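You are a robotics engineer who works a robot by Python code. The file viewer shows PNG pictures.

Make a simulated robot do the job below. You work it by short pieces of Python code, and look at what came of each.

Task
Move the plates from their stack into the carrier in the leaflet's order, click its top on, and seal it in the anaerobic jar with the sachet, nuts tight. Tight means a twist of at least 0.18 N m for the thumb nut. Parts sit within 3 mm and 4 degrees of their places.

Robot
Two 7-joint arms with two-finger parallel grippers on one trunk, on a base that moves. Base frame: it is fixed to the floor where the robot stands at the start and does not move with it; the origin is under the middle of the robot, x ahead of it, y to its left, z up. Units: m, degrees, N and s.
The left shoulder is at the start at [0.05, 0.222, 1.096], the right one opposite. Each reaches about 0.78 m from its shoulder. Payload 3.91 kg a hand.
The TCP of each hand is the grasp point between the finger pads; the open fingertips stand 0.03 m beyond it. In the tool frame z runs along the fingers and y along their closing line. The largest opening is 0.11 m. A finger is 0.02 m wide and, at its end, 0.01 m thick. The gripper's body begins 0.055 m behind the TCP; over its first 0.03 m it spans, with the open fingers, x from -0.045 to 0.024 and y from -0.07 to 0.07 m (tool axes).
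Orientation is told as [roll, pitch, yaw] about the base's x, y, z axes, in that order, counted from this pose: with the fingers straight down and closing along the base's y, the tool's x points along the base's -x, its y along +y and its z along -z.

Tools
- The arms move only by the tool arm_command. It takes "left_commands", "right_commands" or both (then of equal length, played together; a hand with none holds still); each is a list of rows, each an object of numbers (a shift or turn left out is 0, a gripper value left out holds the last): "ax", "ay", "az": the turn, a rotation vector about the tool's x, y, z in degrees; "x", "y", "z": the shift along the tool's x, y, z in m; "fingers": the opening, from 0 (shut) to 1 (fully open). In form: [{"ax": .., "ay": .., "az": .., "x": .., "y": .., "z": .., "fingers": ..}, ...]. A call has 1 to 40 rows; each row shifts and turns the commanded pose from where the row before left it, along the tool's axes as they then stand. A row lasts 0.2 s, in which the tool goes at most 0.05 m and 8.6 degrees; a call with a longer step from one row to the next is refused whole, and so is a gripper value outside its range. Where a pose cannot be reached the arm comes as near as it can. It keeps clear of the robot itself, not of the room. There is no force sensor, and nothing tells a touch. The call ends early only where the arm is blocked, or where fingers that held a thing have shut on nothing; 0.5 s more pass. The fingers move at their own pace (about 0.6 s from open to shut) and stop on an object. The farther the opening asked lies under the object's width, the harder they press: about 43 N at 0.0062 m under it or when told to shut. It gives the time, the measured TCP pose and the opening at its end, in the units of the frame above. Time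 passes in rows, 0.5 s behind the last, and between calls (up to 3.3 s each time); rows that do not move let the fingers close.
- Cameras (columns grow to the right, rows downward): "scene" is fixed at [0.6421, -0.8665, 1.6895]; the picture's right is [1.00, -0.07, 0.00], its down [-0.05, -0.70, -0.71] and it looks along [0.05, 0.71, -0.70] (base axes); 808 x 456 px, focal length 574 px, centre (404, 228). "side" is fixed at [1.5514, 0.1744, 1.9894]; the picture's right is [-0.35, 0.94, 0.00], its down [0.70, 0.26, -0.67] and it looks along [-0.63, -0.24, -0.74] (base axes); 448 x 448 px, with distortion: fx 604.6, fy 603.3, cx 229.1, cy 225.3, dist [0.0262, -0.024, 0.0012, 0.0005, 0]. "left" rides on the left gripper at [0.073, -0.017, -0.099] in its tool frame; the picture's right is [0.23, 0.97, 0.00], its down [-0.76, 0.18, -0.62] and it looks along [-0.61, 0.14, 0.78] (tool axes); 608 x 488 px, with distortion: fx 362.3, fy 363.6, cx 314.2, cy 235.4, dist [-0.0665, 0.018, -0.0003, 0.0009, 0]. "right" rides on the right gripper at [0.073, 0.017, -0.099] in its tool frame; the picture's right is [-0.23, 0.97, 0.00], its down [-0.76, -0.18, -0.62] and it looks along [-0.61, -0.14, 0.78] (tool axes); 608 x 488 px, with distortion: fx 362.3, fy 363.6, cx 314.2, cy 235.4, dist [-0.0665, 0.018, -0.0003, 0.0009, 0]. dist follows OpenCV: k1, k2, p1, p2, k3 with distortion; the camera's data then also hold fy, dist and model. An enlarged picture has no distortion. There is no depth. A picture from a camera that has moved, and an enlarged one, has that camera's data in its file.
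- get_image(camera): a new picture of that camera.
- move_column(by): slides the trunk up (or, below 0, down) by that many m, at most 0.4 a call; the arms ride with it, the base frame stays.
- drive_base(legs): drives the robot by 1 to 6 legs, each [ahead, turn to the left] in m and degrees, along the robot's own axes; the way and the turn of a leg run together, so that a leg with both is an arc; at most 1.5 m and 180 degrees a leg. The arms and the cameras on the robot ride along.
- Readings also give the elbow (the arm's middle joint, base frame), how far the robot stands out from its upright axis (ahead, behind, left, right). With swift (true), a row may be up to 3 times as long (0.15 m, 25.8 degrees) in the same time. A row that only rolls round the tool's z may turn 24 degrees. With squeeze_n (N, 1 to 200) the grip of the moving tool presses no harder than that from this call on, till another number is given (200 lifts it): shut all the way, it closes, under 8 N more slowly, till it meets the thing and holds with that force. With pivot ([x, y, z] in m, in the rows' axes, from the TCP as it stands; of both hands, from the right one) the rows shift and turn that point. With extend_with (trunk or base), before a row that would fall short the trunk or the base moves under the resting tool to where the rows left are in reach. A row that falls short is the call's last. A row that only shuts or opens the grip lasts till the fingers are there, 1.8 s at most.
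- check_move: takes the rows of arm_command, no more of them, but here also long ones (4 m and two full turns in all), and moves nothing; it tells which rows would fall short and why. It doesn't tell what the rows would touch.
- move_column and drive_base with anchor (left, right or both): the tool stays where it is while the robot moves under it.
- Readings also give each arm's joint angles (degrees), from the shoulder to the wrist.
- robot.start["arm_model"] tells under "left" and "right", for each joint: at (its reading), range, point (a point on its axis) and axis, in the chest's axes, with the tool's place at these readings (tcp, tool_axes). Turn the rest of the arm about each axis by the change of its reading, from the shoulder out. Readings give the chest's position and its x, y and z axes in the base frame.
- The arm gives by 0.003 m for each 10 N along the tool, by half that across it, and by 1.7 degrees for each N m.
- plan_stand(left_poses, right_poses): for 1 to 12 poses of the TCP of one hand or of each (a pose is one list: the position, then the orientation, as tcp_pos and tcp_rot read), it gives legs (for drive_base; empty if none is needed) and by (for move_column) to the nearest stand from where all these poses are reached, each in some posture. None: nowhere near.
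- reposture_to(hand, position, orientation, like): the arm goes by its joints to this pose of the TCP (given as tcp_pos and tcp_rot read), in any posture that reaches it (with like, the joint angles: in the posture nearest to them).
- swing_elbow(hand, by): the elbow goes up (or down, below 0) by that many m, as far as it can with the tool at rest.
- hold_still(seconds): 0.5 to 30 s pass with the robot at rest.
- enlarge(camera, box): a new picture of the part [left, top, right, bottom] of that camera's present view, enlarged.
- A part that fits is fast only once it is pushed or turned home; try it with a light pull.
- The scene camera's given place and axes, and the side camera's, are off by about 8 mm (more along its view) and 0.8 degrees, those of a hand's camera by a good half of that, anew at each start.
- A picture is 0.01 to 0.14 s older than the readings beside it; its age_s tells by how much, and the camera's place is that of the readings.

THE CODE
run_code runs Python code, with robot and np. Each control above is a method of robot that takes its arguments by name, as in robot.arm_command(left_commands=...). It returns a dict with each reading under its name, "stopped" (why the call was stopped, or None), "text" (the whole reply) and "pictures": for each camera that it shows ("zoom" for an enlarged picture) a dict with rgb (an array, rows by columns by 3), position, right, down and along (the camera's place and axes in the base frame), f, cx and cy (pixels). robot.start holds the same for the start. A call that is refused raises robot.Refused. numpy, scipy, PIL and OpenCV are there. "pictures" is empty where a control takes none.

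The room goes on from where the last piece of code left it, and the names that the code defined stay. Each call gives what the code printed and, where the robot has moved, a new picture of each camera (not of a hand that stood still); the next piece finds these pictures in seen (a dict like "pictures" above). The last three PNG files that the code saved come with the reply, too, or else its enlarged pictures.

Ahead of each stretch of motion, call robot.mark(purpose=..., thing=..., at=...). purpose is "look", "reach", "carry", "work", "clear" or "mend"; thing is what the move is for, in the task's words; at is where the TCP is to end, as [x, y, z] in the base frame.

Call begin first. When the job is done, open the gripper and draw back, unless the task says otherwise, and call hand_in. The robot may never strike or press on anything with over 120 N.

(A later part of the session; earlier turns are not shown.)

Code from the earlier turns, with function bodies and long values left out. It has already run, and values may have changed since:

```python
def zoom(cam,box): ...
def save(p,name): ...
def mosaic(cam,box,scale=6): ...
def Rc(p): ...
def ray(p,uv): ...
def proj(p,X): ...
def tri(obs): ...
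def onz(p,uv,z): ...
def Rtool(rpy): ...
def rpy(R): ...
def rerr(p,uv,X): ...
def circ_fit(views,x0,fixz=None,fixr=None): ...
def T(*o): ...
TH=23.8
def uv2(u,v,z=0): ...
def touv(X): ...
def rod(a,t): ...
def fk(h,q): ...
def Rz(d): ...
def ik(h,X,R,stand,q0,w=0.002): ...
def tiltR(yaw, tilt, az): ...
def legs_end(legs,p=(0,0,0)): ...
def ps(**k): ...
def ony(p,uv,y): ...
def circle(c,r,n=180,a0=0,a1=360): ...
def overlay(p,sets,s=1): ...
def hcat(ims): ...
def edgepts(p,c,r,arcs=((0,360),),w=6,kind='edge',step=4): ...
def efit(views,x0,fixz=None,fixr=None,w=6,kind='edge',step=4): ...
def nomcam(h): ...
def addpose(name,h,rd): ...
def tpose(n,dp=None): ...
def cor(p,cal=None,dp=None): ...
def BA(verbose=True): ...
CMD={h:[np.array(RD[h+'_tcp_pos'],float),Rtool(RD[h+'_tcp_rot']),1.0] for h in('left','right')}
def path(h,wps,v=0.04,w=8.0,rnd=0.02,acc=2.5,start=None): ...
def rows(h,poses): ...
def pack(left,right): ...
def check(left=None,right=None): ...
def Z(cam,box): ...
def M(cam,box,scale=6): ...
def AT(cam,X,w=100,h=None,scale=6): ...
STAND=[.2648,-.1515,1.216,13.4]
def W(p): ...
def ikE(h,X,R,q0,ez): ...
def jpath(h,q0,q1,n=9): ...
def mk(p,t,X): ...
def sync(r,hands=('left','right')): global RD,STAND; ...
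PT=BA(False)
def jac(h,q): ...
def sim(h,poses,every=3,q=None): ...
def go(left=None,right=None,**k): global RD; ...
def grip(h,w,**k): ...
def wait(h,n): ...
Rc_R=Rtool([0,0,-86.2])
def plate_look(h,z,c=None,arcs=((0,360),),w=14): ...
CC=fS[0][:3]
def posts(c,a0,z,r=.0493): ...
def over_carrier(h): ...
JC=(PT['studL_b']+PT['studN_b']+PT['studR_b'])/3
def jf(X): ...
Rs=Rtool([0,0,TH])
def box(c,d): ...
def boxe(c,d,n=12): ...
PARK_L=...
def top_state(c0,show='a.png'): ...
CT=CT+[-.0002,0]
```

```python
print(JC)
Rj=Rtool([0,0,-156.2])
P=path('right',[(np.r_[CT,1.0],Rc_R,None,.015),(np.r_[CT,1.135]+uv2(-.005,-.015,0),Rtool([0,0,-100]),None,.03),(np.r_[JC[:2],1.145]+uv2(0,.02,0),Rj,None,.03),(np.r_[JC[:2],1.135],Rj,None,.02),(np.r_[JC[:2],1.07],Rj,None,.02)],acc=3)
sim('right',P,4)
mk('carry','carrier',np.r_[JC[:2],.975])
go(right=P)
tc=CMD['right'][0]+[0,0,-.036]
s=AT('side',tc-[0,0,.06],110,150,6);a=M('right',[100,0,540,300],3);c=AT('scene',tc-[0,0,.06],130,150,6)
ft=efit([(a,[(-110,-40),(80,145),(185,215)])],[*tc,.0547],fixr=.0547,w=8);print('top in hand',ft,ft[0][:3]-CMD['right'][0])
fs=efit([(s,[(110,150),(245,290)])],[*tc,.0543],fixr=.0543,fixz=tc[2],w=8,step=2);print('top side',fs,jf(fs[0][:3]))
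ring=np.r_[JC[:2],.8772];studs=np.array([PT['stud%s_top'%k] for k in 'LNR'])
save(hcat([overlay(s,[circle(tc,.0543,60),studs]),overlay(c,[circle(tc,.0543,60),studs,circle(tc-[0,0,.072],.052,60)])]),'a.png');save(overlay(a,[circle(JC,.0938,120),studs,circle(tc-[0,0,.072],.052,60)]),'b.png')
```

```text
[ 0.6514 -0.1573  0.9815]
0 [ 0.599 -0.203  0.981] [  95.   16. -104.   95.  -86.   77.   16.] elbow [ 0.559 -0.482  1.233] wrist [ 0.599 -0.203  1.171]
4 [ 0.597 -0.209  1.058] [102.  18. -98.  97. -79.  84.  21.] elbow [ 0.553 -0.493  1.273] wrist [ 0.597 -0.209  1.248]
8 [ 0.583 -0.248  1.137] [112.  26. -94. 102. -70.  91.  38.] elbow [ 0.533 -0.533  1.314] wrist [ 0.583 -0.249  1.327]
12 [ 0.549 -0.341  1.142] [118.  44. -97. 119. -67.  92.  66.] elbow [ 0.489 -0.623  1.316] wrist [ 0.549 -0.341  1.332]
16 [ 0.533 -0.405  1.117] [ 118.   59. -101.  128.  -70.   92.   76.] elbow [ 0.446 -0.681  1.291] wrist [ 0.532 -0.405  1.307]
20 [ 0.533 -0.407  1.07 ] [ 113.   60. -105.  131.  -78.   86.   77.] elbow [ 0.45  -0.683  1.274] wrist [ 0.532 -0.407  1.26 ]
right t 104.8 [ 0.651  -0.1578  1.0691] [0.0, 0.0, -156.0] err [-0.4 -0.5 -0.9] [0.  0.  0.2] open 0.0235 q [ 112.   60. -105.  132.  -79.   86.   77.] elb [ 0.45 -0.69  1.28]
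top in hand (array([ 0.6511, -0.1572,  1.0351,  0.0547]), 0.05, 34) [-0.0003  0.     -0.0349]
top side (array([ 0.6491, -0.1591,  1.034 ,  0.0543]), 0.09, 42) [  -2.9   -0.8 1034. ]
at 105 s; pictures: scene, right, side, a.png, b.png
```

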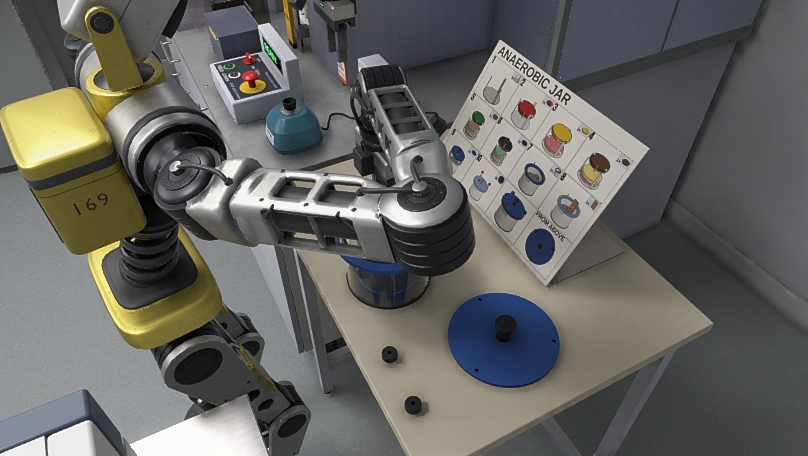

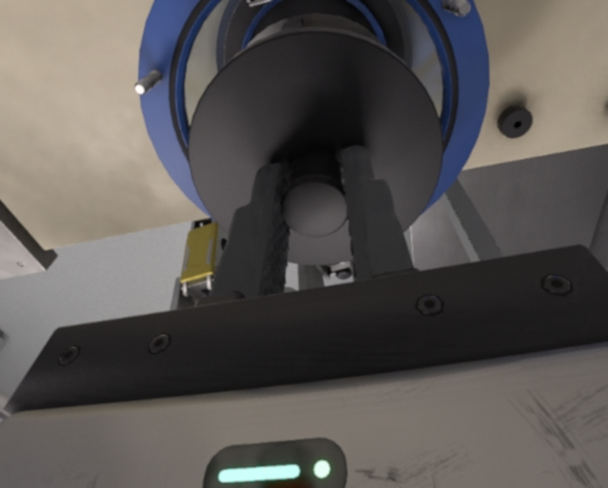

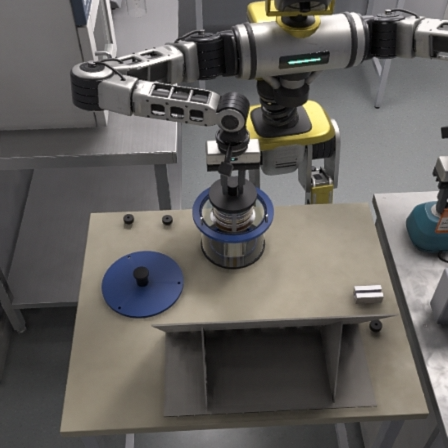

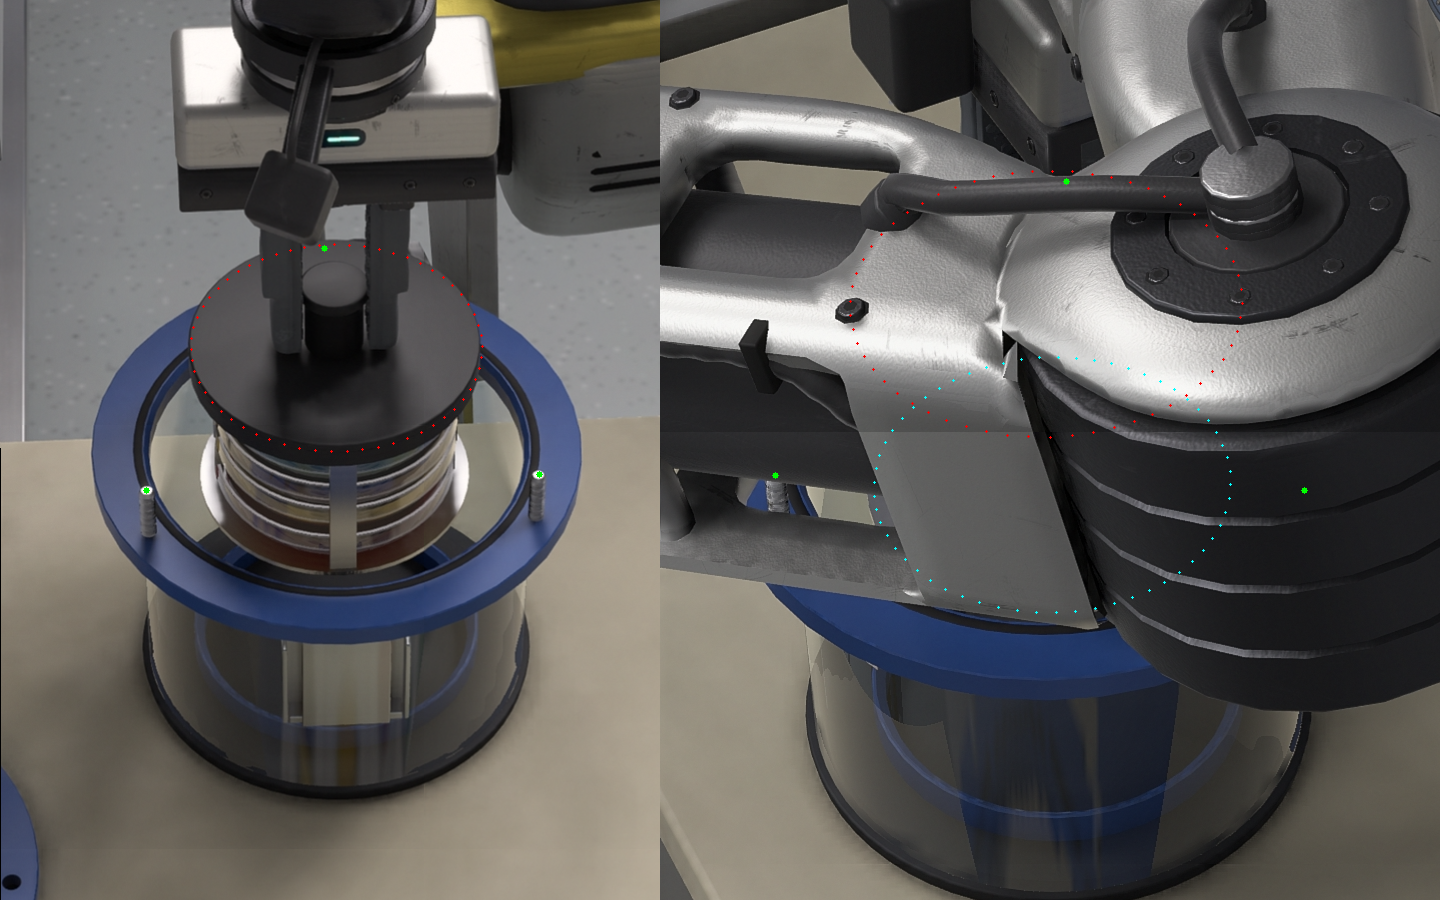

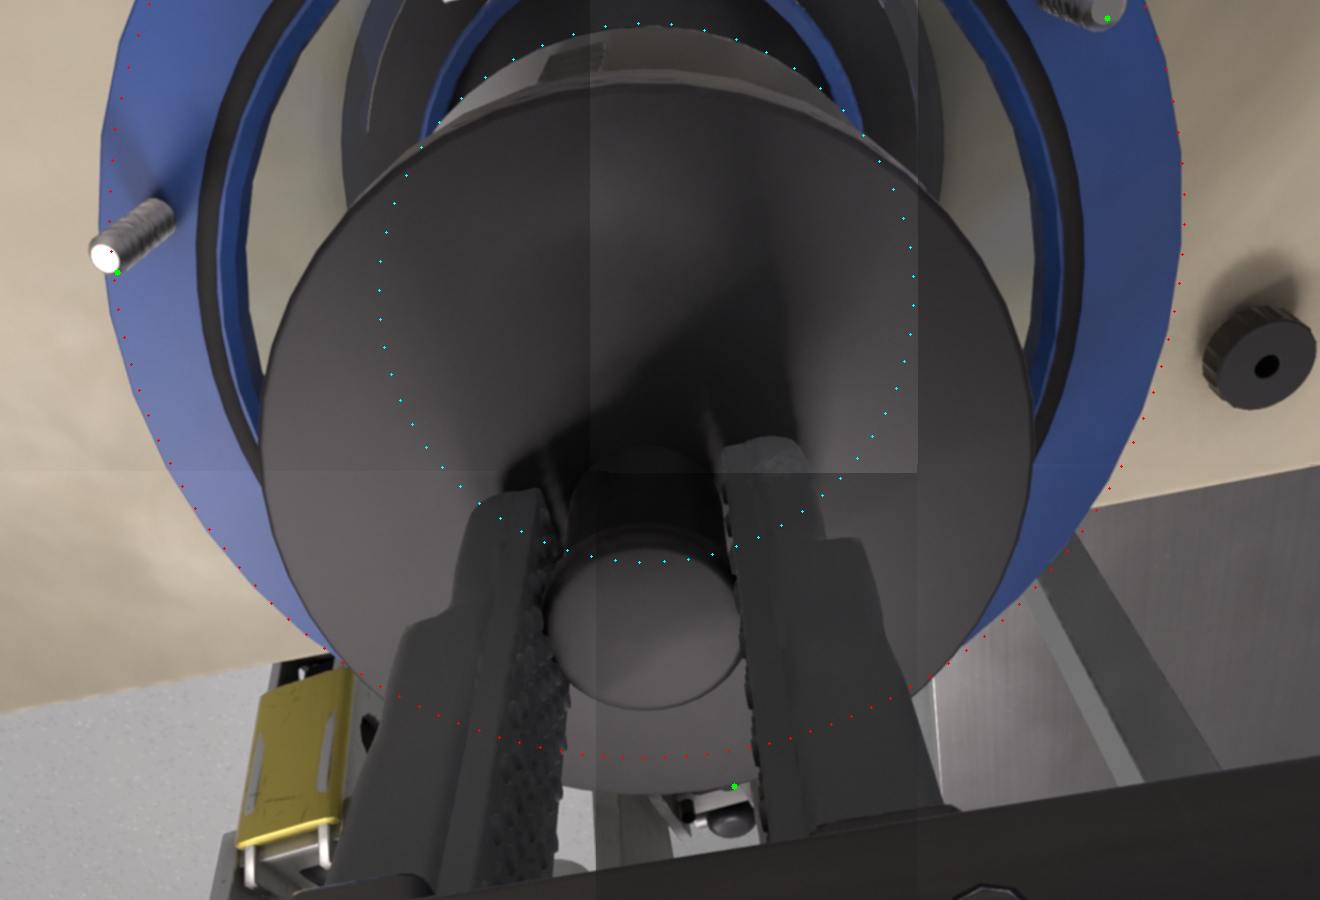

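```python
XJ=(JC+uv2(.0018,.0007))[:2]
go(right=path('right',[(np.r_[XJ,1.06],Rj,None,.012),(np.r_[XJ,.993],Rj,None,.016)],acc=2))
def carrier_in_jar():
    tc=CMD['right'][0]+[0,0,-.035]
    s=AT('side',tc-[0,0,.0],110,130,6);a=M('right',[40,0,600,300],2)
    ft=efit([(a,[(-110,-40),(80,145),(185,215)])],[*tc,.0547],fixr=.0547,w=6);print('top in hand',ft,ft[0][:3]-CMD['right'][0])
    fj=efit([(a,[(-110,-50),(70,135)])],[*JC,.0938],fixr=.0938,w=10);print('flange in hand',fj,'move uv',np.round(touv(fj[0][:3]-ft[0][:3])*1000,1))
    save(hcat([overlay(s,[circle(tc,.0543,60),studs]),overlay(a,[circle(fj[0][:3],.0938,120),studs+fj[0][:3]-JC,circle(ft[0][:3],.0547,60)])]),'a.png')
    return ft,fj
ft,fj=carrier_in_jar()
```

```text
right t 106.9 [ 0.6518 -0.1563  0.9938] [0.0, 0.0, -155.9] err [-1.  -0.4  0.8] [0.  0.  0.3] open 0.0235 q [ 103.   59. -112.  131.  -92.   77.   79.] elb [ 0.46 -0.68  1.25]
top in hand (array([ 0.6522, -0.1559,  0.958 ,  0.0547]), 0.07, 40) [-0.0006  0.     -0.035 ]
flange in hand (array([ 0.652 , -0.1574,  0.9808,  0.0938]), 0.09, 31) move uv [-0.8 -1.3 22.9]
at 107 s; pictures: scene, right, side, a.png
```

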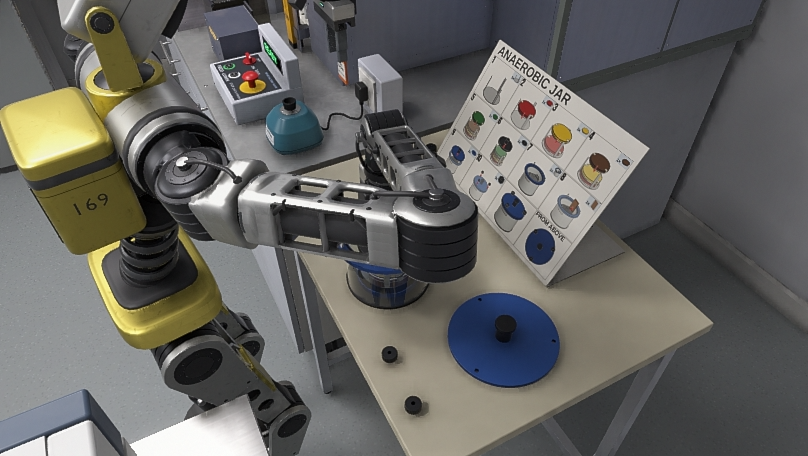

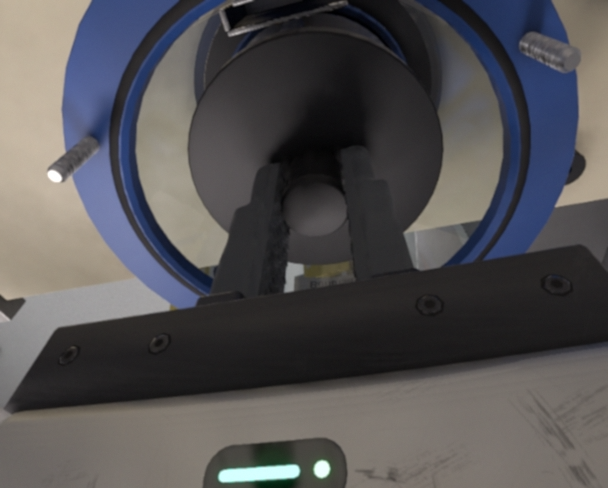

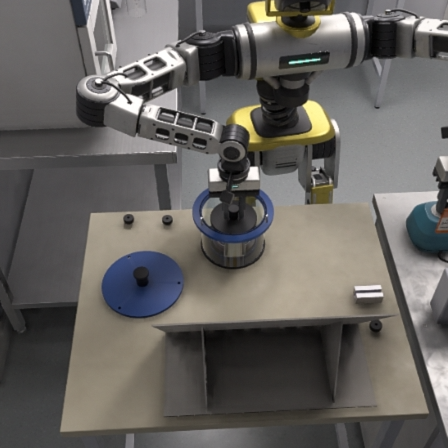

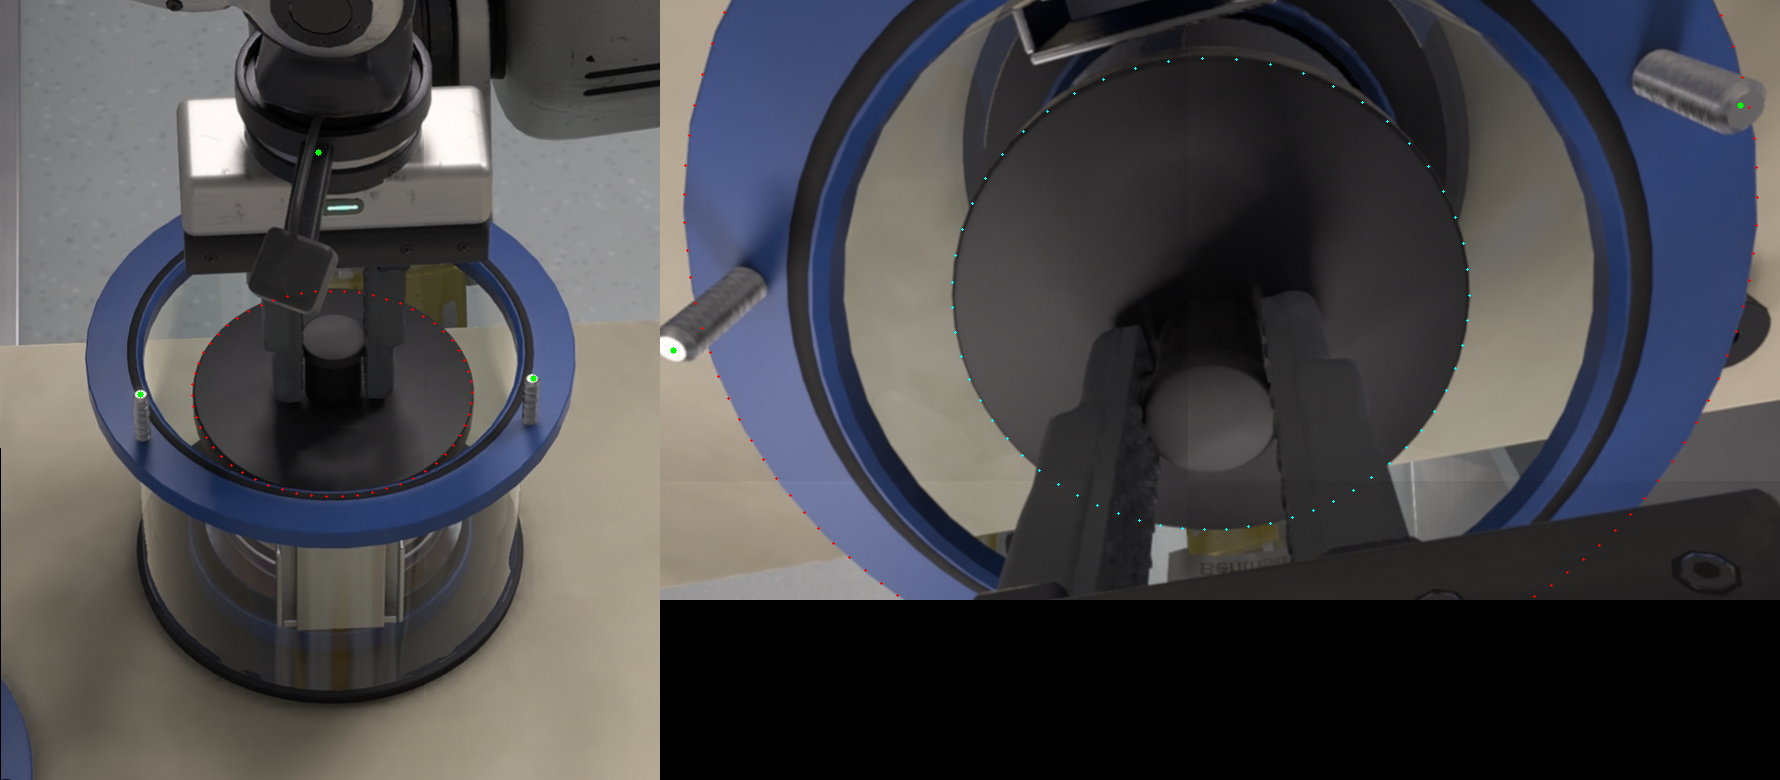

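```python
XJ=XJ+uv2(-.0006,-.0011)[:2]
go(right=path('right',[(np.r_[XJ,.989],Rj,None,.005),(np.r_[XJ,.9715],Rj,None,.005)],acc=1.5))
ft,fj=carrier_in_jar()
print('top face z in world',ft[0][2]-fj[0][2]+.981)
```

```text
right t 108.3 [ 0.6537 -0.1566  0.9749] [0.1, 0.1, -156.0] err [1.  0.5 3.4] [-0.05 -0.13  0.2 ] open 0.0235 q [ 100.   59. -113.  131.  -96.   76.   80.] elb [ 0.46 -0.68  1.24]
top in hand (array([ 0.6523, -0.1571,  0.9364,  0.0547]), 0.06, 41) [-0.0004  0.     -0.0351]
Traceback (most recent call last):
  File "code52", line 4, in <module>
    ft,fj=carrier_in_jar()
          ~~~~~~~~~~~~~~^^
  File "code51", line 8, in carrier_in_jar
    fj=efit([(a,[(-110,-50),(70,135)])],[*JC,.0938],fixr=.0938,w=10);print('flange in hand',fj,'move uv',np.round(touv(fj[0][:3]-ft[0][:3])*1000,1))
  File "code15", line 26, in efit
    s=least_squares(f,x,loss='cauchy',f_scale=0.0003,x_scale=0.001);x=s.x
  File "code15", line 24, in f
    X=O+D*((z-O[:,2])/D[:,2])[:,None]
              ~^^^^^
IndexError: too many indices for array: array is 1-dimensional, but 2 were indexed
at 108 s; pictures: scene, right, side, 493_zoom.png, 494_zoom.png, 495_zoom.png
```

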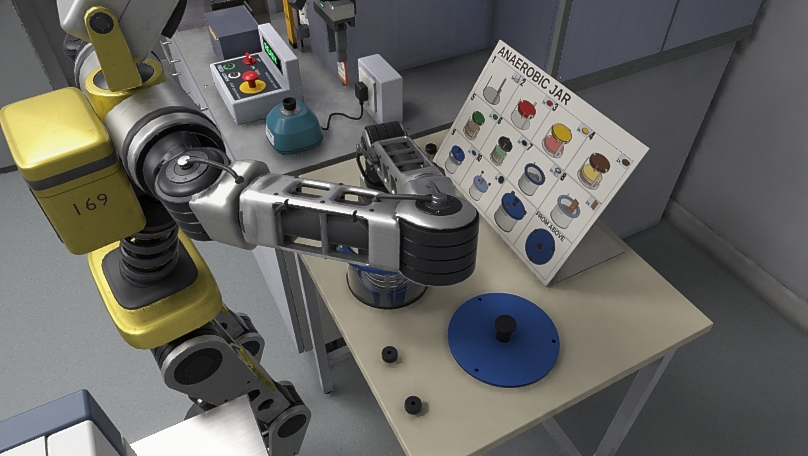

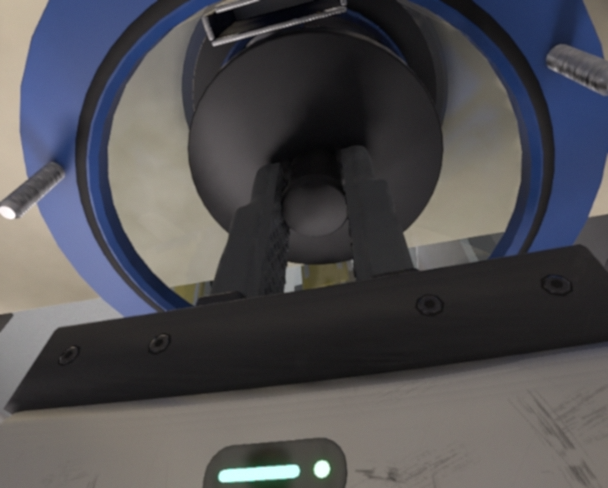

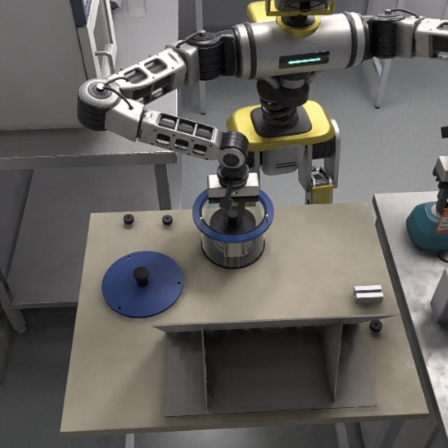

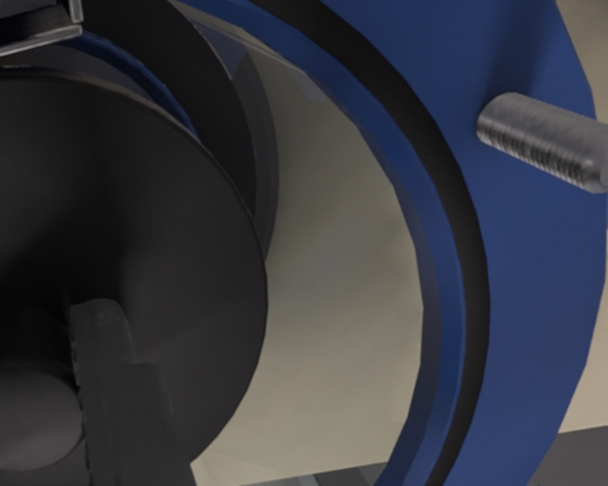

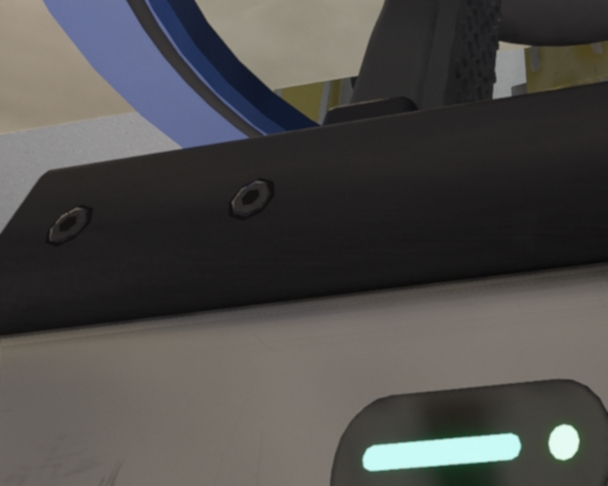

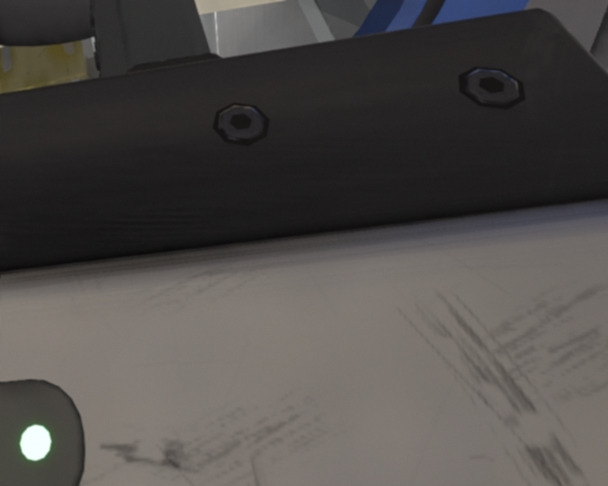

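```python
mk('clear','carrier',np.r_[XJ,1.06])
go(right=[(np.r_[XJ,.9745],Rj,0),(np.r_[XJ,.9745],Rj,.05/.11)])
LC=(PT['holeA']+PT['holeB']+PT['holeC'])/3
def ang(P,C): return np.degrees(np.arctan2(P[1]-C[1],P[0]-C[0]))
dLid=np.mean([(ang(PT[s],JC)-ang(PT[h],LC)+180)%360-180 for s,h in(('studN_top','holeA'),('studL_top','holeB'),('studR_top','holeC'))]);print(LC,dLid)
Rl=Rtool([0,0,-156.2+13-dLid]);Xl=LC+[0,0,.035]
PR=path('right',[(np.r_[XJ,1.065],Rj,.05,.03),(np.r_[Xl[:2],1.05]+uv2(-.015,.03),Rl,.055),(Xl+[0,0,.09],Rl),(Xl+[0,0,.036],Rl,.055,.025)])
Xpk=JC*[1,1,0]+uv2(.0637-.0083,0,1.058)
PL=wait('left',6)+path('left',[(uv2(.60,-.2,1.125),Rs),(Xpk+uv2(-.006,0,.067),Rs),(Xpk+uv2(-.004,0,.03),Rs,None,.025),(Xpk,Rs,None,.012)])
sim('right',PR,5);sim('left',PL,5);check(left=PL,right=PR)
l=AT('left',PARK_L-[0,0,.04],160,200,5)
sb=touv(PARK_L)+[.0083,0,-.03+.009-.0375]
save(overlay(l,[boxe(sb,[.0025,.0207,.0375])]),'a.png')
```

```text
right t 109.0 [ 0.6523 -0.1584  0.9739] [0.2, 0.2, -156.1] err [-0.4 -1.3 -0.6] [-0.1  -0.26  0.1 ] open 0.0497 q [ 100.   59. -113.  131.  -96.   76.   80.] elb [ 0.46 -0.68  1.24]
[ 0.8387 -0.3099  0.8673] -24.940185265003834
0 [ 0.534 -0.407  0.981] [ 101.   59. -113.  131.  -94.   76.   79.] elbow [ 0.463 -0.679  1.239] wrist [ 0.534 -0.407  1.171]
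5 [ 0.562 -0.463  1.061] [ 112.   69. -106.  126.  -82.   89.   52.] elbow [ 0.416 -0.712  1.254] wrist [ 0.562 -0.463  1.251]
10 [ 0.637 -0.611  1.01 ] [ 106.   79. -111.  101.  -88.   84.   -9.] elbow [ 0.377 -0.734  1.228] wrist [ 0.637 -0.611  1.2  ]
14 [ 0.642 -0.622  0.938] [  98.   76. -115.   96.  -90.   72.  -11.] elbow [ 0.389 -0.729  1.217] wrist [ 0.642 -0.622  1.128]
0 [0.64  0.045 1.1  ] [ 111.   42. -107.   87.  -74.   89. -145.] elbow [0.393 0.194 1.292] wrist [0.64  0.045 1.29 ]
5 [0.64  0.045 1.1  ] [ 111.   42. -107.   87.  -74.   89. -145.] elbow [0.393 0.194 1.292] wrist [0.64  0.045 1.29 ]
10 [ 0.616 -0.102  1.115] [ 112.   26. -103.   93.  -70.   87. -124.] elbow [0.44  0.127 1.315] wrist [ 0.616 -0.102  1.305]
15 [ 0.591 -0.299  1.125] [ 113.   -7.  -98.   74.  -65.   86. -110.] elbow [ 0.476 -0.034  1.325] wrist [ 0.591 -0.299  1.315]
20 [ 0.585 -0.407  1.079] [ 107.  -29. -101.   49.  -66.   86. -112.] elbow [ 0.46  -0.147  1.283] wrist [ 0.585 -0.407  1.269]
23 [ 0.588 -0.407  1.058] [ 105.  -30. -103.   49.  -67.   84. -112.] elbow [ 0.463 -0.148  1.272] wrist [ 0.588 -0.407  1.248]
24 rows; left hand would fall short: row 19, 20 (row 19: joint 2 at its end (1 is at the shoulder); short by 0.017 m and 0.0 degrees; no clear posture reaches the last pose from here; with extend_with the robot looks for a place from which the rows are in reach)
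at 109 s; pictures: scene, right, side, a.png
```

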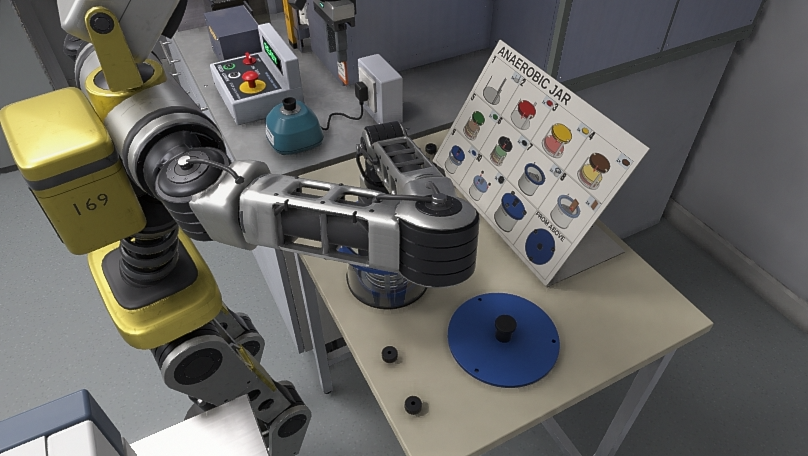

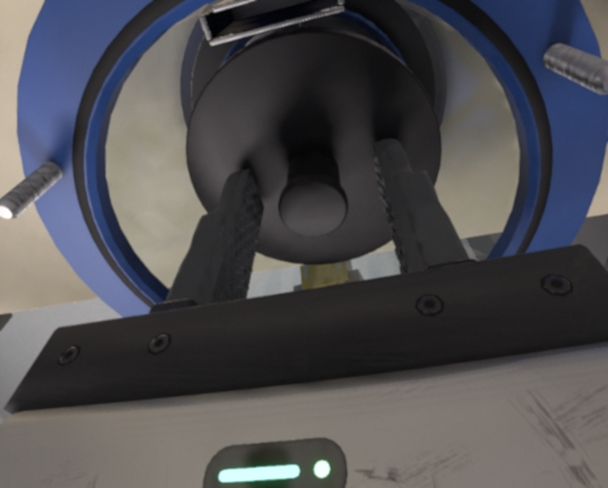

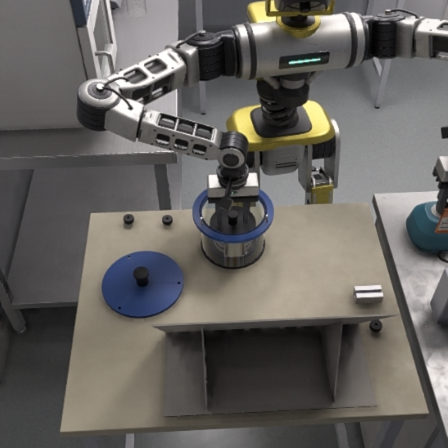

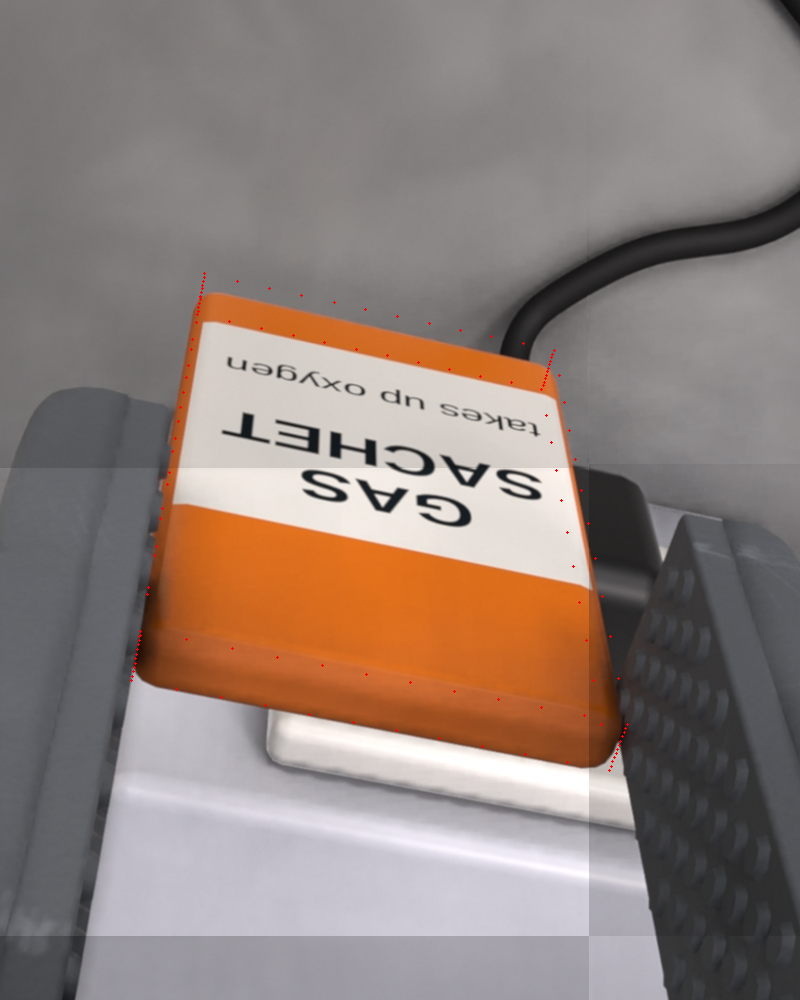

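```python
def boxd(p,lo,hi): return np.linalg.norm(np.maximum(0,np.maximum(np.array(lo)-p,p-np.array(hi))))
def elbow_clear(e):
    e=touv(e);return min(boxd(e,[-.4,-1.3,.9],[.13,-.74,1.31]),boxd(e,[.04,-.76,.98],[.1,-.685,1.13]),boxd(e,[-1,-1.3,.8],[.226,-.543,.895]))-.075
S_=list(STAND);NUT=[PT['nut%d'%i] for i in(1,2,3)]
for hd in (31.8,22,16):
    STAND[3]=hd
    for nm,X in(('nut1',NUT[0]+[0,0,.02]),('nut2',NUT[1]+[0,0,.02]),('nut1 up',NUT[0]+uv2(.05,0,.12))):
        o=[]
        for ez,seed in ((1.03,[-10,50,10,110,-160,40,0]),(1.1,[0,70,-20,110,-140,50,0]),(1.25,[130,75,-140,115,-90,65,0]),(1.3,[135,60,-140,115,-80,65,0]),(1.36,[135,50,-140,115,-70,65,0])):
            q,e=ikE('right',X,Rtool([0,0,-156]),np.array(seed,float),ez);E=W(fk('right',q)[2][3]);o.append(f"z{E[2]:.2f} c{elbow_clear(E):.3f} e{e:.1f} {np.round(q[:6]).astype(int).tolist()}")
        print(hd,nm,*o,sep='\n   ')
    for nm,X,yw in(('pocket hi',Xpk+[0,0,.06],TH),('pocket lo',Xpk-[0,0,.065],TH),('nut3',NUT[2]+[0,0,.02],TH+135),('studL',PT['studL_top']+[0,0,.025],150),('studN',PT['studN_top']+[0,0,.025],150)):
        q,e=ikE('left',X,Rtool([0,0,yw]),np.array([100,0,-100,60,-70,80,-60.]),1.24);print('  L',nm,np.round(q),round(e,1))
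STAND=S_
```

```text
31.8
   nut1
   z1.03 c-0.011 e0.0 [-39, 39, 42, 126, -126, 104]
   z1.12 c-0.037 e0.1 [119, 125, -134, 126, -115, 84]
   z1.25 c0.019 e0.0 [63, 111, -99, 126, -104, 57]
   z1.30 c0.063 e0.0 [26, 112, -72, 126, -100, 43]
   z1.35 c0.128 e0.0 [-8, 120, -51, 126, -94, 26]
31.8
   nut2
   z1.03 c0.011 e0.0 [-33, 45, 22, 137, -129, 104]
   z1.16 c0.041 e0.0 [119, 106, -147, 137, -117, 77]
   z1.25 c0.098 e0.0 [17, 100, -56, 137, -113, 57]
   z1.29 c0.129 e0.0 [-12, 107, -32, 137, -113, 48]
   z1.32 c0.160 e0.1 [-24, 115, -25, 137, -113, 39]
31.8
   nut1 up
   z1.07 c0.034 e0.0 [-29, 56, 45, 124, -110, 115]
   z1.10 c0.024 e0.0 [142, 119, -131, 124, -106, 109]
   z1.25 c0.023 e0.0 [67, 110, -78, 124, -89, 77]
   z1.30 c0.037 e0.0 [40, 114, -59, 124, -83, 66]
   z1.36 c0.076 e0.0 [16, 123, -46, 124, -74, 52]
  L pocket hi [ 106.  -23.  -90.   57.  -74.   89. -108.] 17.5
  L pocket lo [  85.  -23.  -90.   59.  -95.   86. -106.] 15.5
  L nut3 [  78.  -13. -106.    8.  -79.   74.  -32.] 17.7
  L studL [ 96. -11. -95.  75. -83.  85.  24.] 0.0
  L studN [ 92. -23. -90.  86. -88.  89.  47.] 3.3
22
   nut1
   z1.03 c-0.020 e0.0 [-22, 49, 21, 122, -126, 104]
   z1.18 c-0.016 e0.0 [124, 100, -147, 122, -108, 73]
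   z1.25 c0.022 e0.0 [6, 99, -39, 122, -101, 57]
   z1.30 c0.066 e0.0 [-22, 111, -21, 122, -95, 43]
   z1.35 c0.139 e0.0 [-35, 129, -20, 122, -85, 23]
22
   nut2
   z1.03 c0.009 e0.0 [-10, 52, -3, 131, -127, 104]
   z1.10 c0.022 e0.0 [-4, 69, -16, 131, -119, 89]
   z1.23 c0.088 e0.0 [114, 77, -147, 131, -109, 62]
   z1.23 c0.088 e0.0 [114, 77, -147, 131, -109, 62]
   z1.23 c0.088 e0.0 [114, 77, -147, 131, -109, 62]
22
   nut1 up
   z1.20 c0.021 e0.0 [143, 93, -147, 118, -94, 88]
   z1.20 c0.021 e0.0 [143, 93, -147, 118, -94, 88]
   z1.25 c0.027 e0.0 [4, 98, -14, 118, -88, 77]
   z1.30 c0.040 e0.0 [-7, 108, -11, 118, -81, 66]
   z1.36 c0.077 e0.0 [-14, 122, -13, 118, -71, 52]
  L pocket hi [  94.  -16.  -75.   61.  -93.  104. -101.] 0.0
  L pocket lo [  96.  -16. -105.   64.  -77.   78. -101.] 0.0
  L nut3 [  91.    2. -147.   33.  -37.   64.  -26.] 0.0
  L studL [ 95.   1. -95.  86. -84.  85.  32.] 0.0
  L studN [ 96. -14. -93.  92. -85.  85.  54.] 0.0
16
   nut1
   z1.03 c-0.025 e0.0 [-7, 52, 5, 118, -126, 104]
   z1.10 c-0.036 e0.0 [-7, 68, -5, 118, -115, 89]
   z1.22 c0.009 e0.0 [118, 82, -147, 118, -101, 63]
   z1.22 c0.009 e0.0 [118, 82, -147, 118, -101, 63]
   z1.22 c0.009 e0.0 [118, 82, -147, 118, -101, 63]
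16
   nut2
   z1.03 c0.010 e0.0 [6, 52, -19, 127, -127, 104]
   z1.10 c0.024 e0.0 [23, 67, -43, 127, -118, 89]
   z1.25 c0.097 e0.0 [111, 64, -144, 127, -105, 57]
   z1.26 c0.101 e0.0 [113, 62, -147, 127, -104, 55]
   z1.26 c0.101 e0.0 [113, 62, -147, 127, -104, 55]
16
   nut1 up
   z1.23 c0.025 e0.0 [-66, 101, 58, 114, -89, 81]
   z1.10 c0.028 e0.0 [23, 65, -14, 114, -108, 109]
   z1.25 c0.028 e0.0 [127, 77, -137, 114, -87, 77]
   z1.26 c0.031 e0.0 [135, 75, -147, 114, -85, 74]
   z1.26 c0.031 e0.0 [135, 75, -147, 114, -85, 74]
  L pocket hi [ 94.  -8. -76.  69. -91. 104. -95.] 0.0
  L pocket lo [  96.   -7. -104.   72.  -79.   78.  -95.] 0.0
  L nut3 [  97.   13. -147.   49.  -42.   57.  -20.] 0.0
  L studL [ 95.   9. -95.  92. -85.  85.  37.] 0.0
  L studN [ 95.  -8. -93.  97. -85.  85.  59.] 0.0
at 109 s; pictures: none, as the robot has not moved
```

```python
IS=M('scene',[0,380,150,456],6);IS2=M('side',[50,0,125,140],6)
save(hcat([IS['rgb'],IS2['rgb']]),'a.png')
S_=list(STAND)
for hd in (12,8,4,0,-5,-10):
    STAND[3]=hd;o=[]
    for nm,X in(('nut1',NUT[0]+[0,0,.02]),('n1+5',NUT[0]+uv2(0,.02,.07)),('n1up',NUT[0]+uv2(.05,.08,.14)),('nut2',NUT[1]+[0,0,.02]),('lid',Xl)):
        q,e=ikE('right',X,Rtool([0,0,-156]),np.array([120,60,-140,115,-80,65,0.]),1.33);E=W(fk('right',q)[2][3]);o.append(f"{nm} {np.round(touv(E),2)} c{elbow_clear(E):.3f} j2 {q[1]:.0f}")
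    print(hd,*o,sep=' | ')
STAND=S_
for u,v in((.86,-.45),(.88,-.5),(.85,-.6),(.8,-.75)): 
    r=robot.plan_stand(right_poses=[list(uv2(u,v,1.0))+[0,0,-156]])
    e=r['legs'] is not None and legs_end(r['legs'],(STAND[0],STAND[1],STAND[3]));print(u,v,r['legs'],r['by'],e and (touv(e[:2]),e[2]))
```

```text
12 | nut1 [ 0.23 -0.77  1.24] c0.021 j2 72 | n1+5 [ 0.21 -0.77  1.26] c0.008 j2 73 | n1up [ 0.28 -0.73  1.33] c0.076 j2 54 | nut2 [ 0.31 -0.74  1.27] c0.106 j2 54 | lid [ 0.42 -0.66  1.27] c0.222 j2 28
8 | nut1 [ 0.23 -0.76  1.26] c0.030 j2 62 | n1+5 [ 0.22 -0.76  1.28] c0.017 j2 63 | n1up [ 0.28 -0.73  1.33] c0.073 j2 48 | nut2 [ 0.31 -0.73  1.28] c0.108 j2 45 | lid [ 0.41 -0.64  1.26] c0.221 j2 21
4 | nut1 [ 0.24 -0.75  1.27] c0.036 j2 54 | n1+5 [ 0.23 -0.75  1.3 ] c0.024 j2 54 | n1up [ 0.27 -0.72  1.33] c0.070 j2 43 | nut2 [ 0.31 -0.71  1.29] c0.109 j2 37 | lid [ 0.4  -0.63  1.25] c0.220 j2 14
0 | nut1 [ 0.24 -0.74  1.28] c0.040 j2 45 | n1+5 [ 0.23 -0.73  1.31] c0.029 j2 45 | n1up [ 0.27 -0.71  1.33] c0.067 j2 37 | nut2 [ 0.31 -0.7   1.3 ] c0.110 j2 30 | lid [ 0.4  -0.62  1.24] c0.219 j2 8
-5 | nut1 [ 0.25 -0.72  1.29] c0.043 j2 36 | n1+5 [ 0.24 -0.72  1.32] c0.036 j2 35 | n1up [ 0.26 -0.7   1.33] c0.063 j2 30 | nut2 [ 0.3  -0.68  1.31] c0.111 j2 21 | lid [ 0.39 -0.6   1.22] c0.219 j2 -1
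-10 | nut1 [ 0.25 -0.71  1.29] c0.047 j2 27 | n1+5 [ 0.24 -0.7   1.33] c0.042 j2 26 | n1up [ 0.25 -0.69  1.33] c0.062 j2 23 | nut2 [ 0.3  -0.66  1.31] c0.112 j2 13 | lid [ 0.38 -0.57  1.19] c0.224 j2 -10
0.86 -0.45 [[-0.075, 0.0], [0.0, 60.0]] 0.0 (array([ 0.1074, -0.2566,  0.    ]), np.float64(91.85111613546921))
0.88 -0.5 [[0.0, -19.7], [1.115, 0.0], [0.0, 4.7]] 0.0 (array([ 1.2737, -0.4713,  0.    ]), np.float64(16.851116135469127))
0.85 -0.6 [[0.0, -19.7], [1.115, 0.0], [0.0, 4.7]] 0.0 (array([ 1.2737, -0.4713,  0.    ]), np.float64(16.851116135469127))
0.8 -0.75 [[0.0, -19.7], [1.115, 0.0], [0.0, -10.3]] 0.0 (array([ 1.2737, -0.4713,  0.    ]), np.float64(1.8511161354691406))
at 109 s; pictures: scene, side, a.png
```

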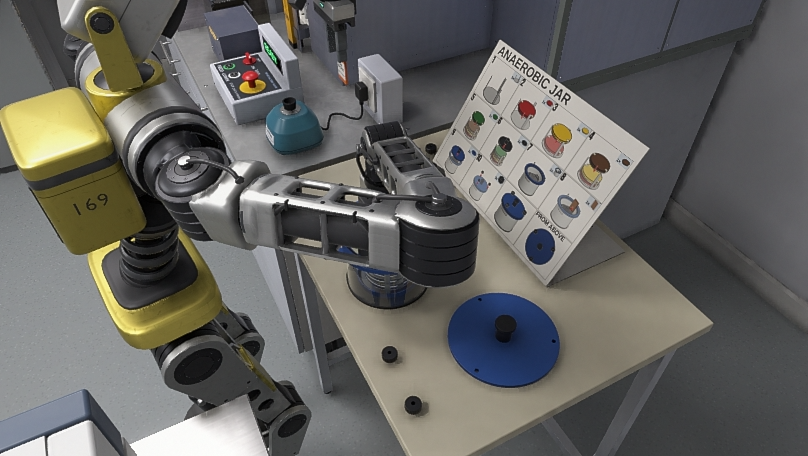

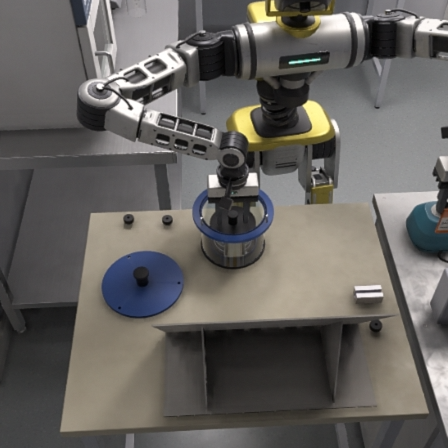

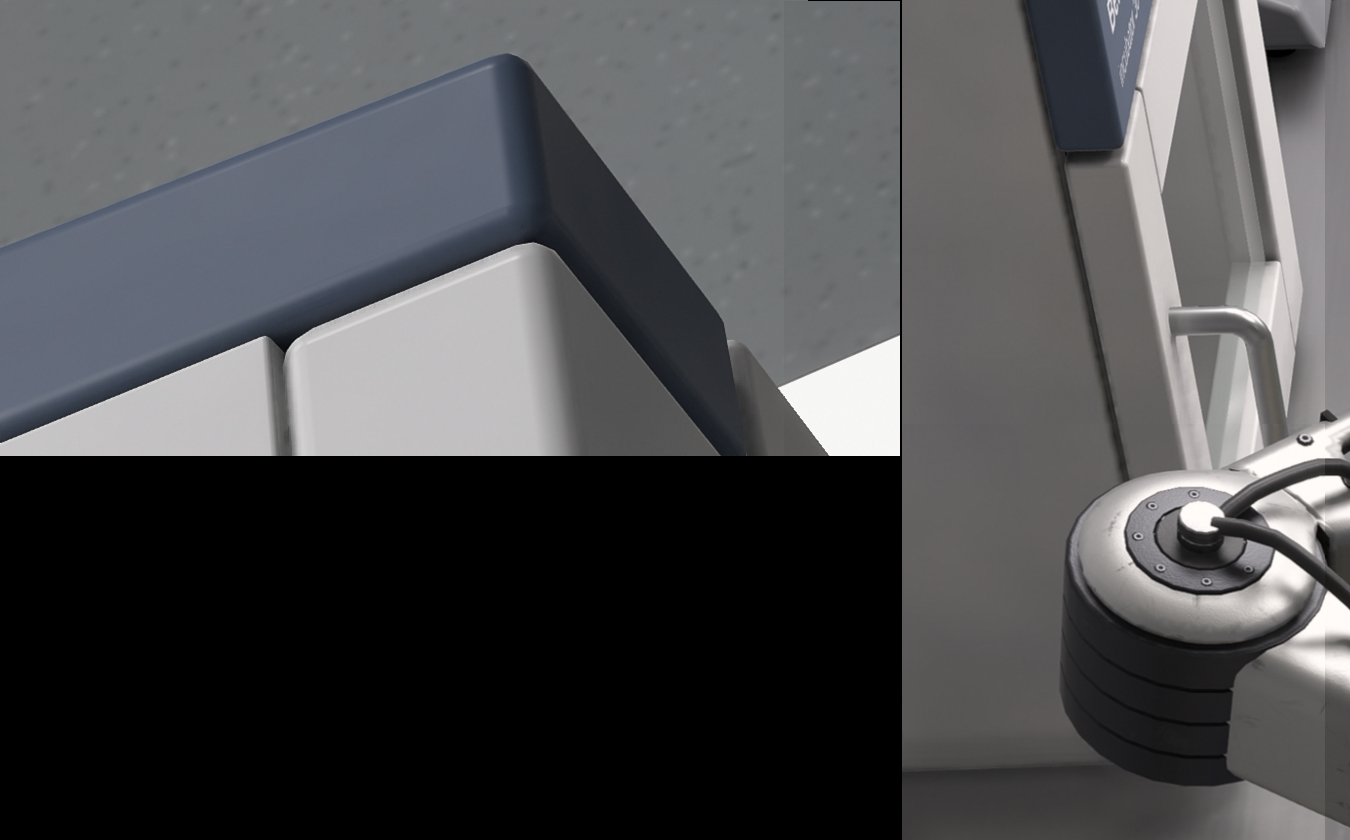

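```python
for a_,b_ in(((724,322),(220,149)),((740,342),(227,160))):
    X,e=T((IS,a_),(IS2,b_));print('incubator corner',touv(X),e)
mk('reach','jar lid',Xl)
if go(right=PR):
    mk('carry','sachet',Xpk)
    r=robot.drive_base(legs=[[0,-28.0]],anchor='right');print(r['text'])
    keep=CMD['right'];sync(r);print(keep[0],rpy(keep[1]))
```

```text
incubator corner [ 0.1261 -0.74    1.2258] [0.1, 0.1]
incubator corner [ 0.1256 -0.739   1.2197] [0.9, 0.9]
right t 112.4 [ 0.8391 -0.3092  0.939 ] [0.1, 0.0, -118.3] err [0.4 0.7 0.7] [-0.05 -0.09 -0.04] open 0.0554 q [  98.   76. -116.   96.  -90.   72.  -11.] elb [ 0.39 -0.73  1.22]
t: 117.3
left_tcp_pos: [0.7457, 0.1017, 1.0989]
left_tcp_rot: [0.0, 0.0, -4.4]
left_opening: 0.0412
left_joint angles: [110.2, 42.2, -105.9, 88.0, -75.2, 88.4, -144.5]
left_elbow: [0.5116, 0.2731, 1.2924]
right_tcp_pos: [0.8372, -0.3133, 0.9371]
right_tcp_rot: [0.0, -0.1, -118.9]
right_opening: 0.0554
right_joint angles: [89.9, 26.8, -109.0, 63.5, -81.3, 73.1, -22.4]
right_elbow: [0.609, -0.4702, 1.2084]
trunk travel left (down, up): [-0.458, 0.024]
robot x, y, heading: [0.2642, -0.1512, 3.2]
stands out: [0.64, 0.293, 0.477, 0.411]
chest position: [0.2651, -0.1522, 1.2157]
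chest axes: [[0.9982, 0.0598, 0.0], [-0.0598, 0.9982, 0.0001], [0.0, -0.0001, 1.0]]
[ 0.8387 -0.3099  0.9383] [   0.        0.     -118.2598]
at 117 s; pictures: scene, right, left, side
```

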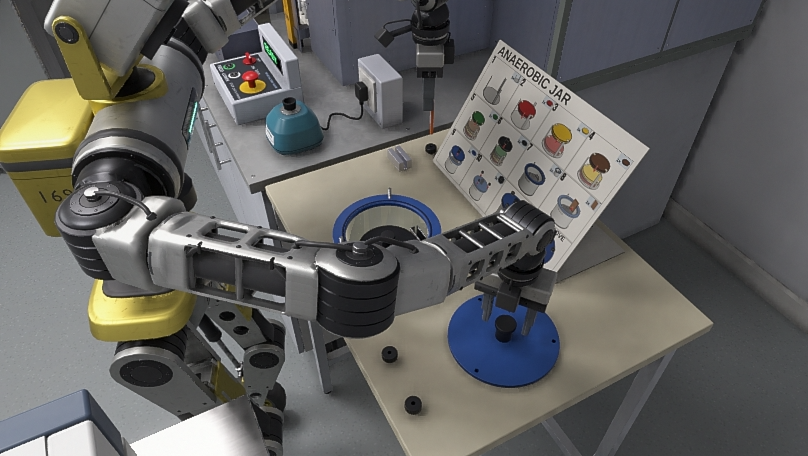

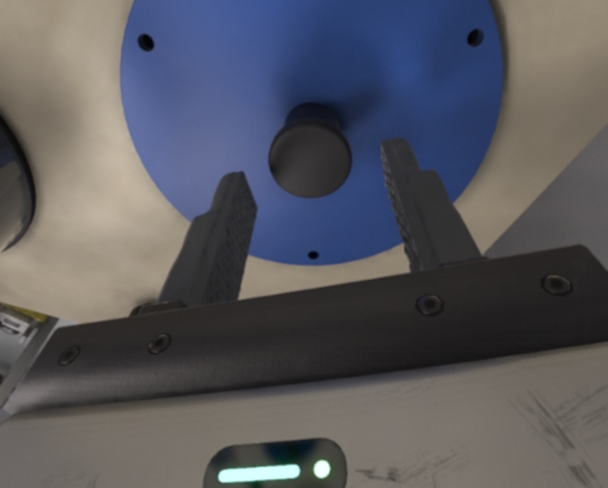

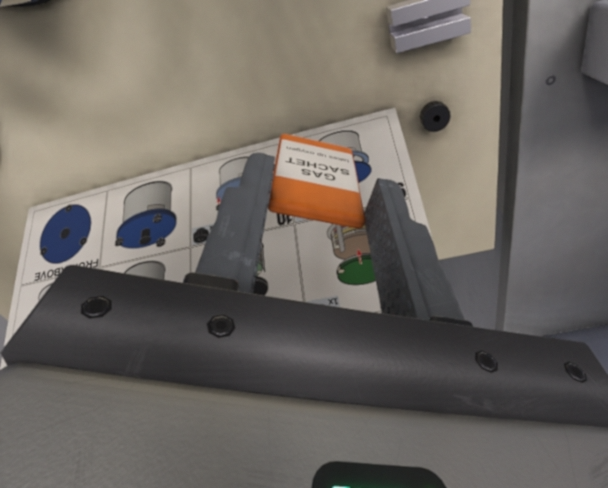

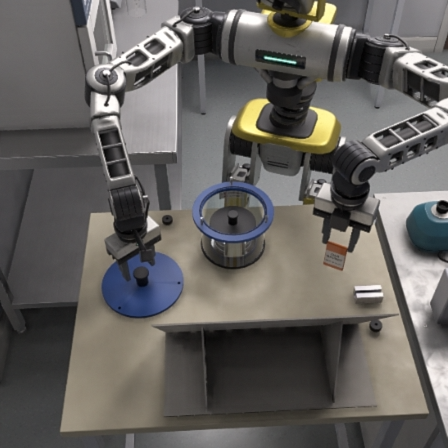

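```python
Xpk=JC*[1,1,0]+uv2(.0637-.0088,0,1.055)
PL=path('left',[(uv2(.66,-.28,1.125),Rtool([0,0,8])),(Xpk+uv2(-.008,0,.068),Rs),(Xpk+uv2(-.005,0,.03),Rs,None,.025),(Xpk,Rs,None,.012)])
sim('left',PL,5);mk('carry','sachet',Xpk-[0,0,.062])
go(left=PL)
def pocket():
    j=touv(JC*[1,1,0]);o=[]
    for a,b in [((.0586,-.024,.939),(.0586,.024,.939)),((.0686,-.017,.9464),(.0686,.017,.9464)),((.0586,.0233,.939),(.0675,.0233,.939)),((.0586,-.0233,.939),(.0675,-.0233,.939))]:
        o+=[uv2(*(j+p)) for p in np.linspace(a,b,10)]
    return np.array(o)
def sach_look():
    X=CMD['left'][0];sb=touv(X)+[.0088,0,-.03+.009-.0375];E=boxe(sb,[.0025,.0207,.0375])
    a=AT('left',uv2(*sb),190,170,5);s=AT('side',uv2(*sb),100,130,6);c=AT('scene',uv2(*sb),70,130,6)
    save(overlay(a,[E,pocket()]),'a.png');save(hcat([overlay(s,[E,pocket(),studs],1.3),overlay(c,[E,pocket(),studs],1.3)]),'b.png');return a,s,c
a,s,c=sach_look()
```

```text
0 [ 0.718 -0.214  1.101] [ 110.   41. -106.   88.  -75.   89. -142.] elbow [0.578 0.038 1.293] wrist [ 0.718 -0.214  1.291]
5 [ 0.613 -0.353  1.124] [ 114.   20. -103.   91.  -68.   86.  -99.] elbow [ 0.582 -0.067  1.327] wrist [ 0.613 -0.353  1.314]
10 [ 0.586 -0.407  1.064] [ 109.   10. -106.   87.  -71.   79.  -87.] elbow [ 0.582 -0.123  1.305] wrist [ 0.586 -0.407  1.254]
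12 [ 0.587 -0.407  1.055] [ 108.   10. -107.   87.  -71.   78.  -87.] elbow [ 0.583 -0.123  1.3  ] wrist [ 0.587 -0.407  1.245]
left t 120.4 [ 0.7021 -0.1354  1.0542] [-0.1, 0.1, 23.3] err [ 0.4 -0.3 -0.8] [-0.13  0.05 -0.5 ] open 0.0412 q [ 107.   10. -106.   88.  -72.   78.  -87.] elb [ 0.58 -0.13  1.3 ]
at 120 s; pictures: scene, left, side, a.png, b.png
```

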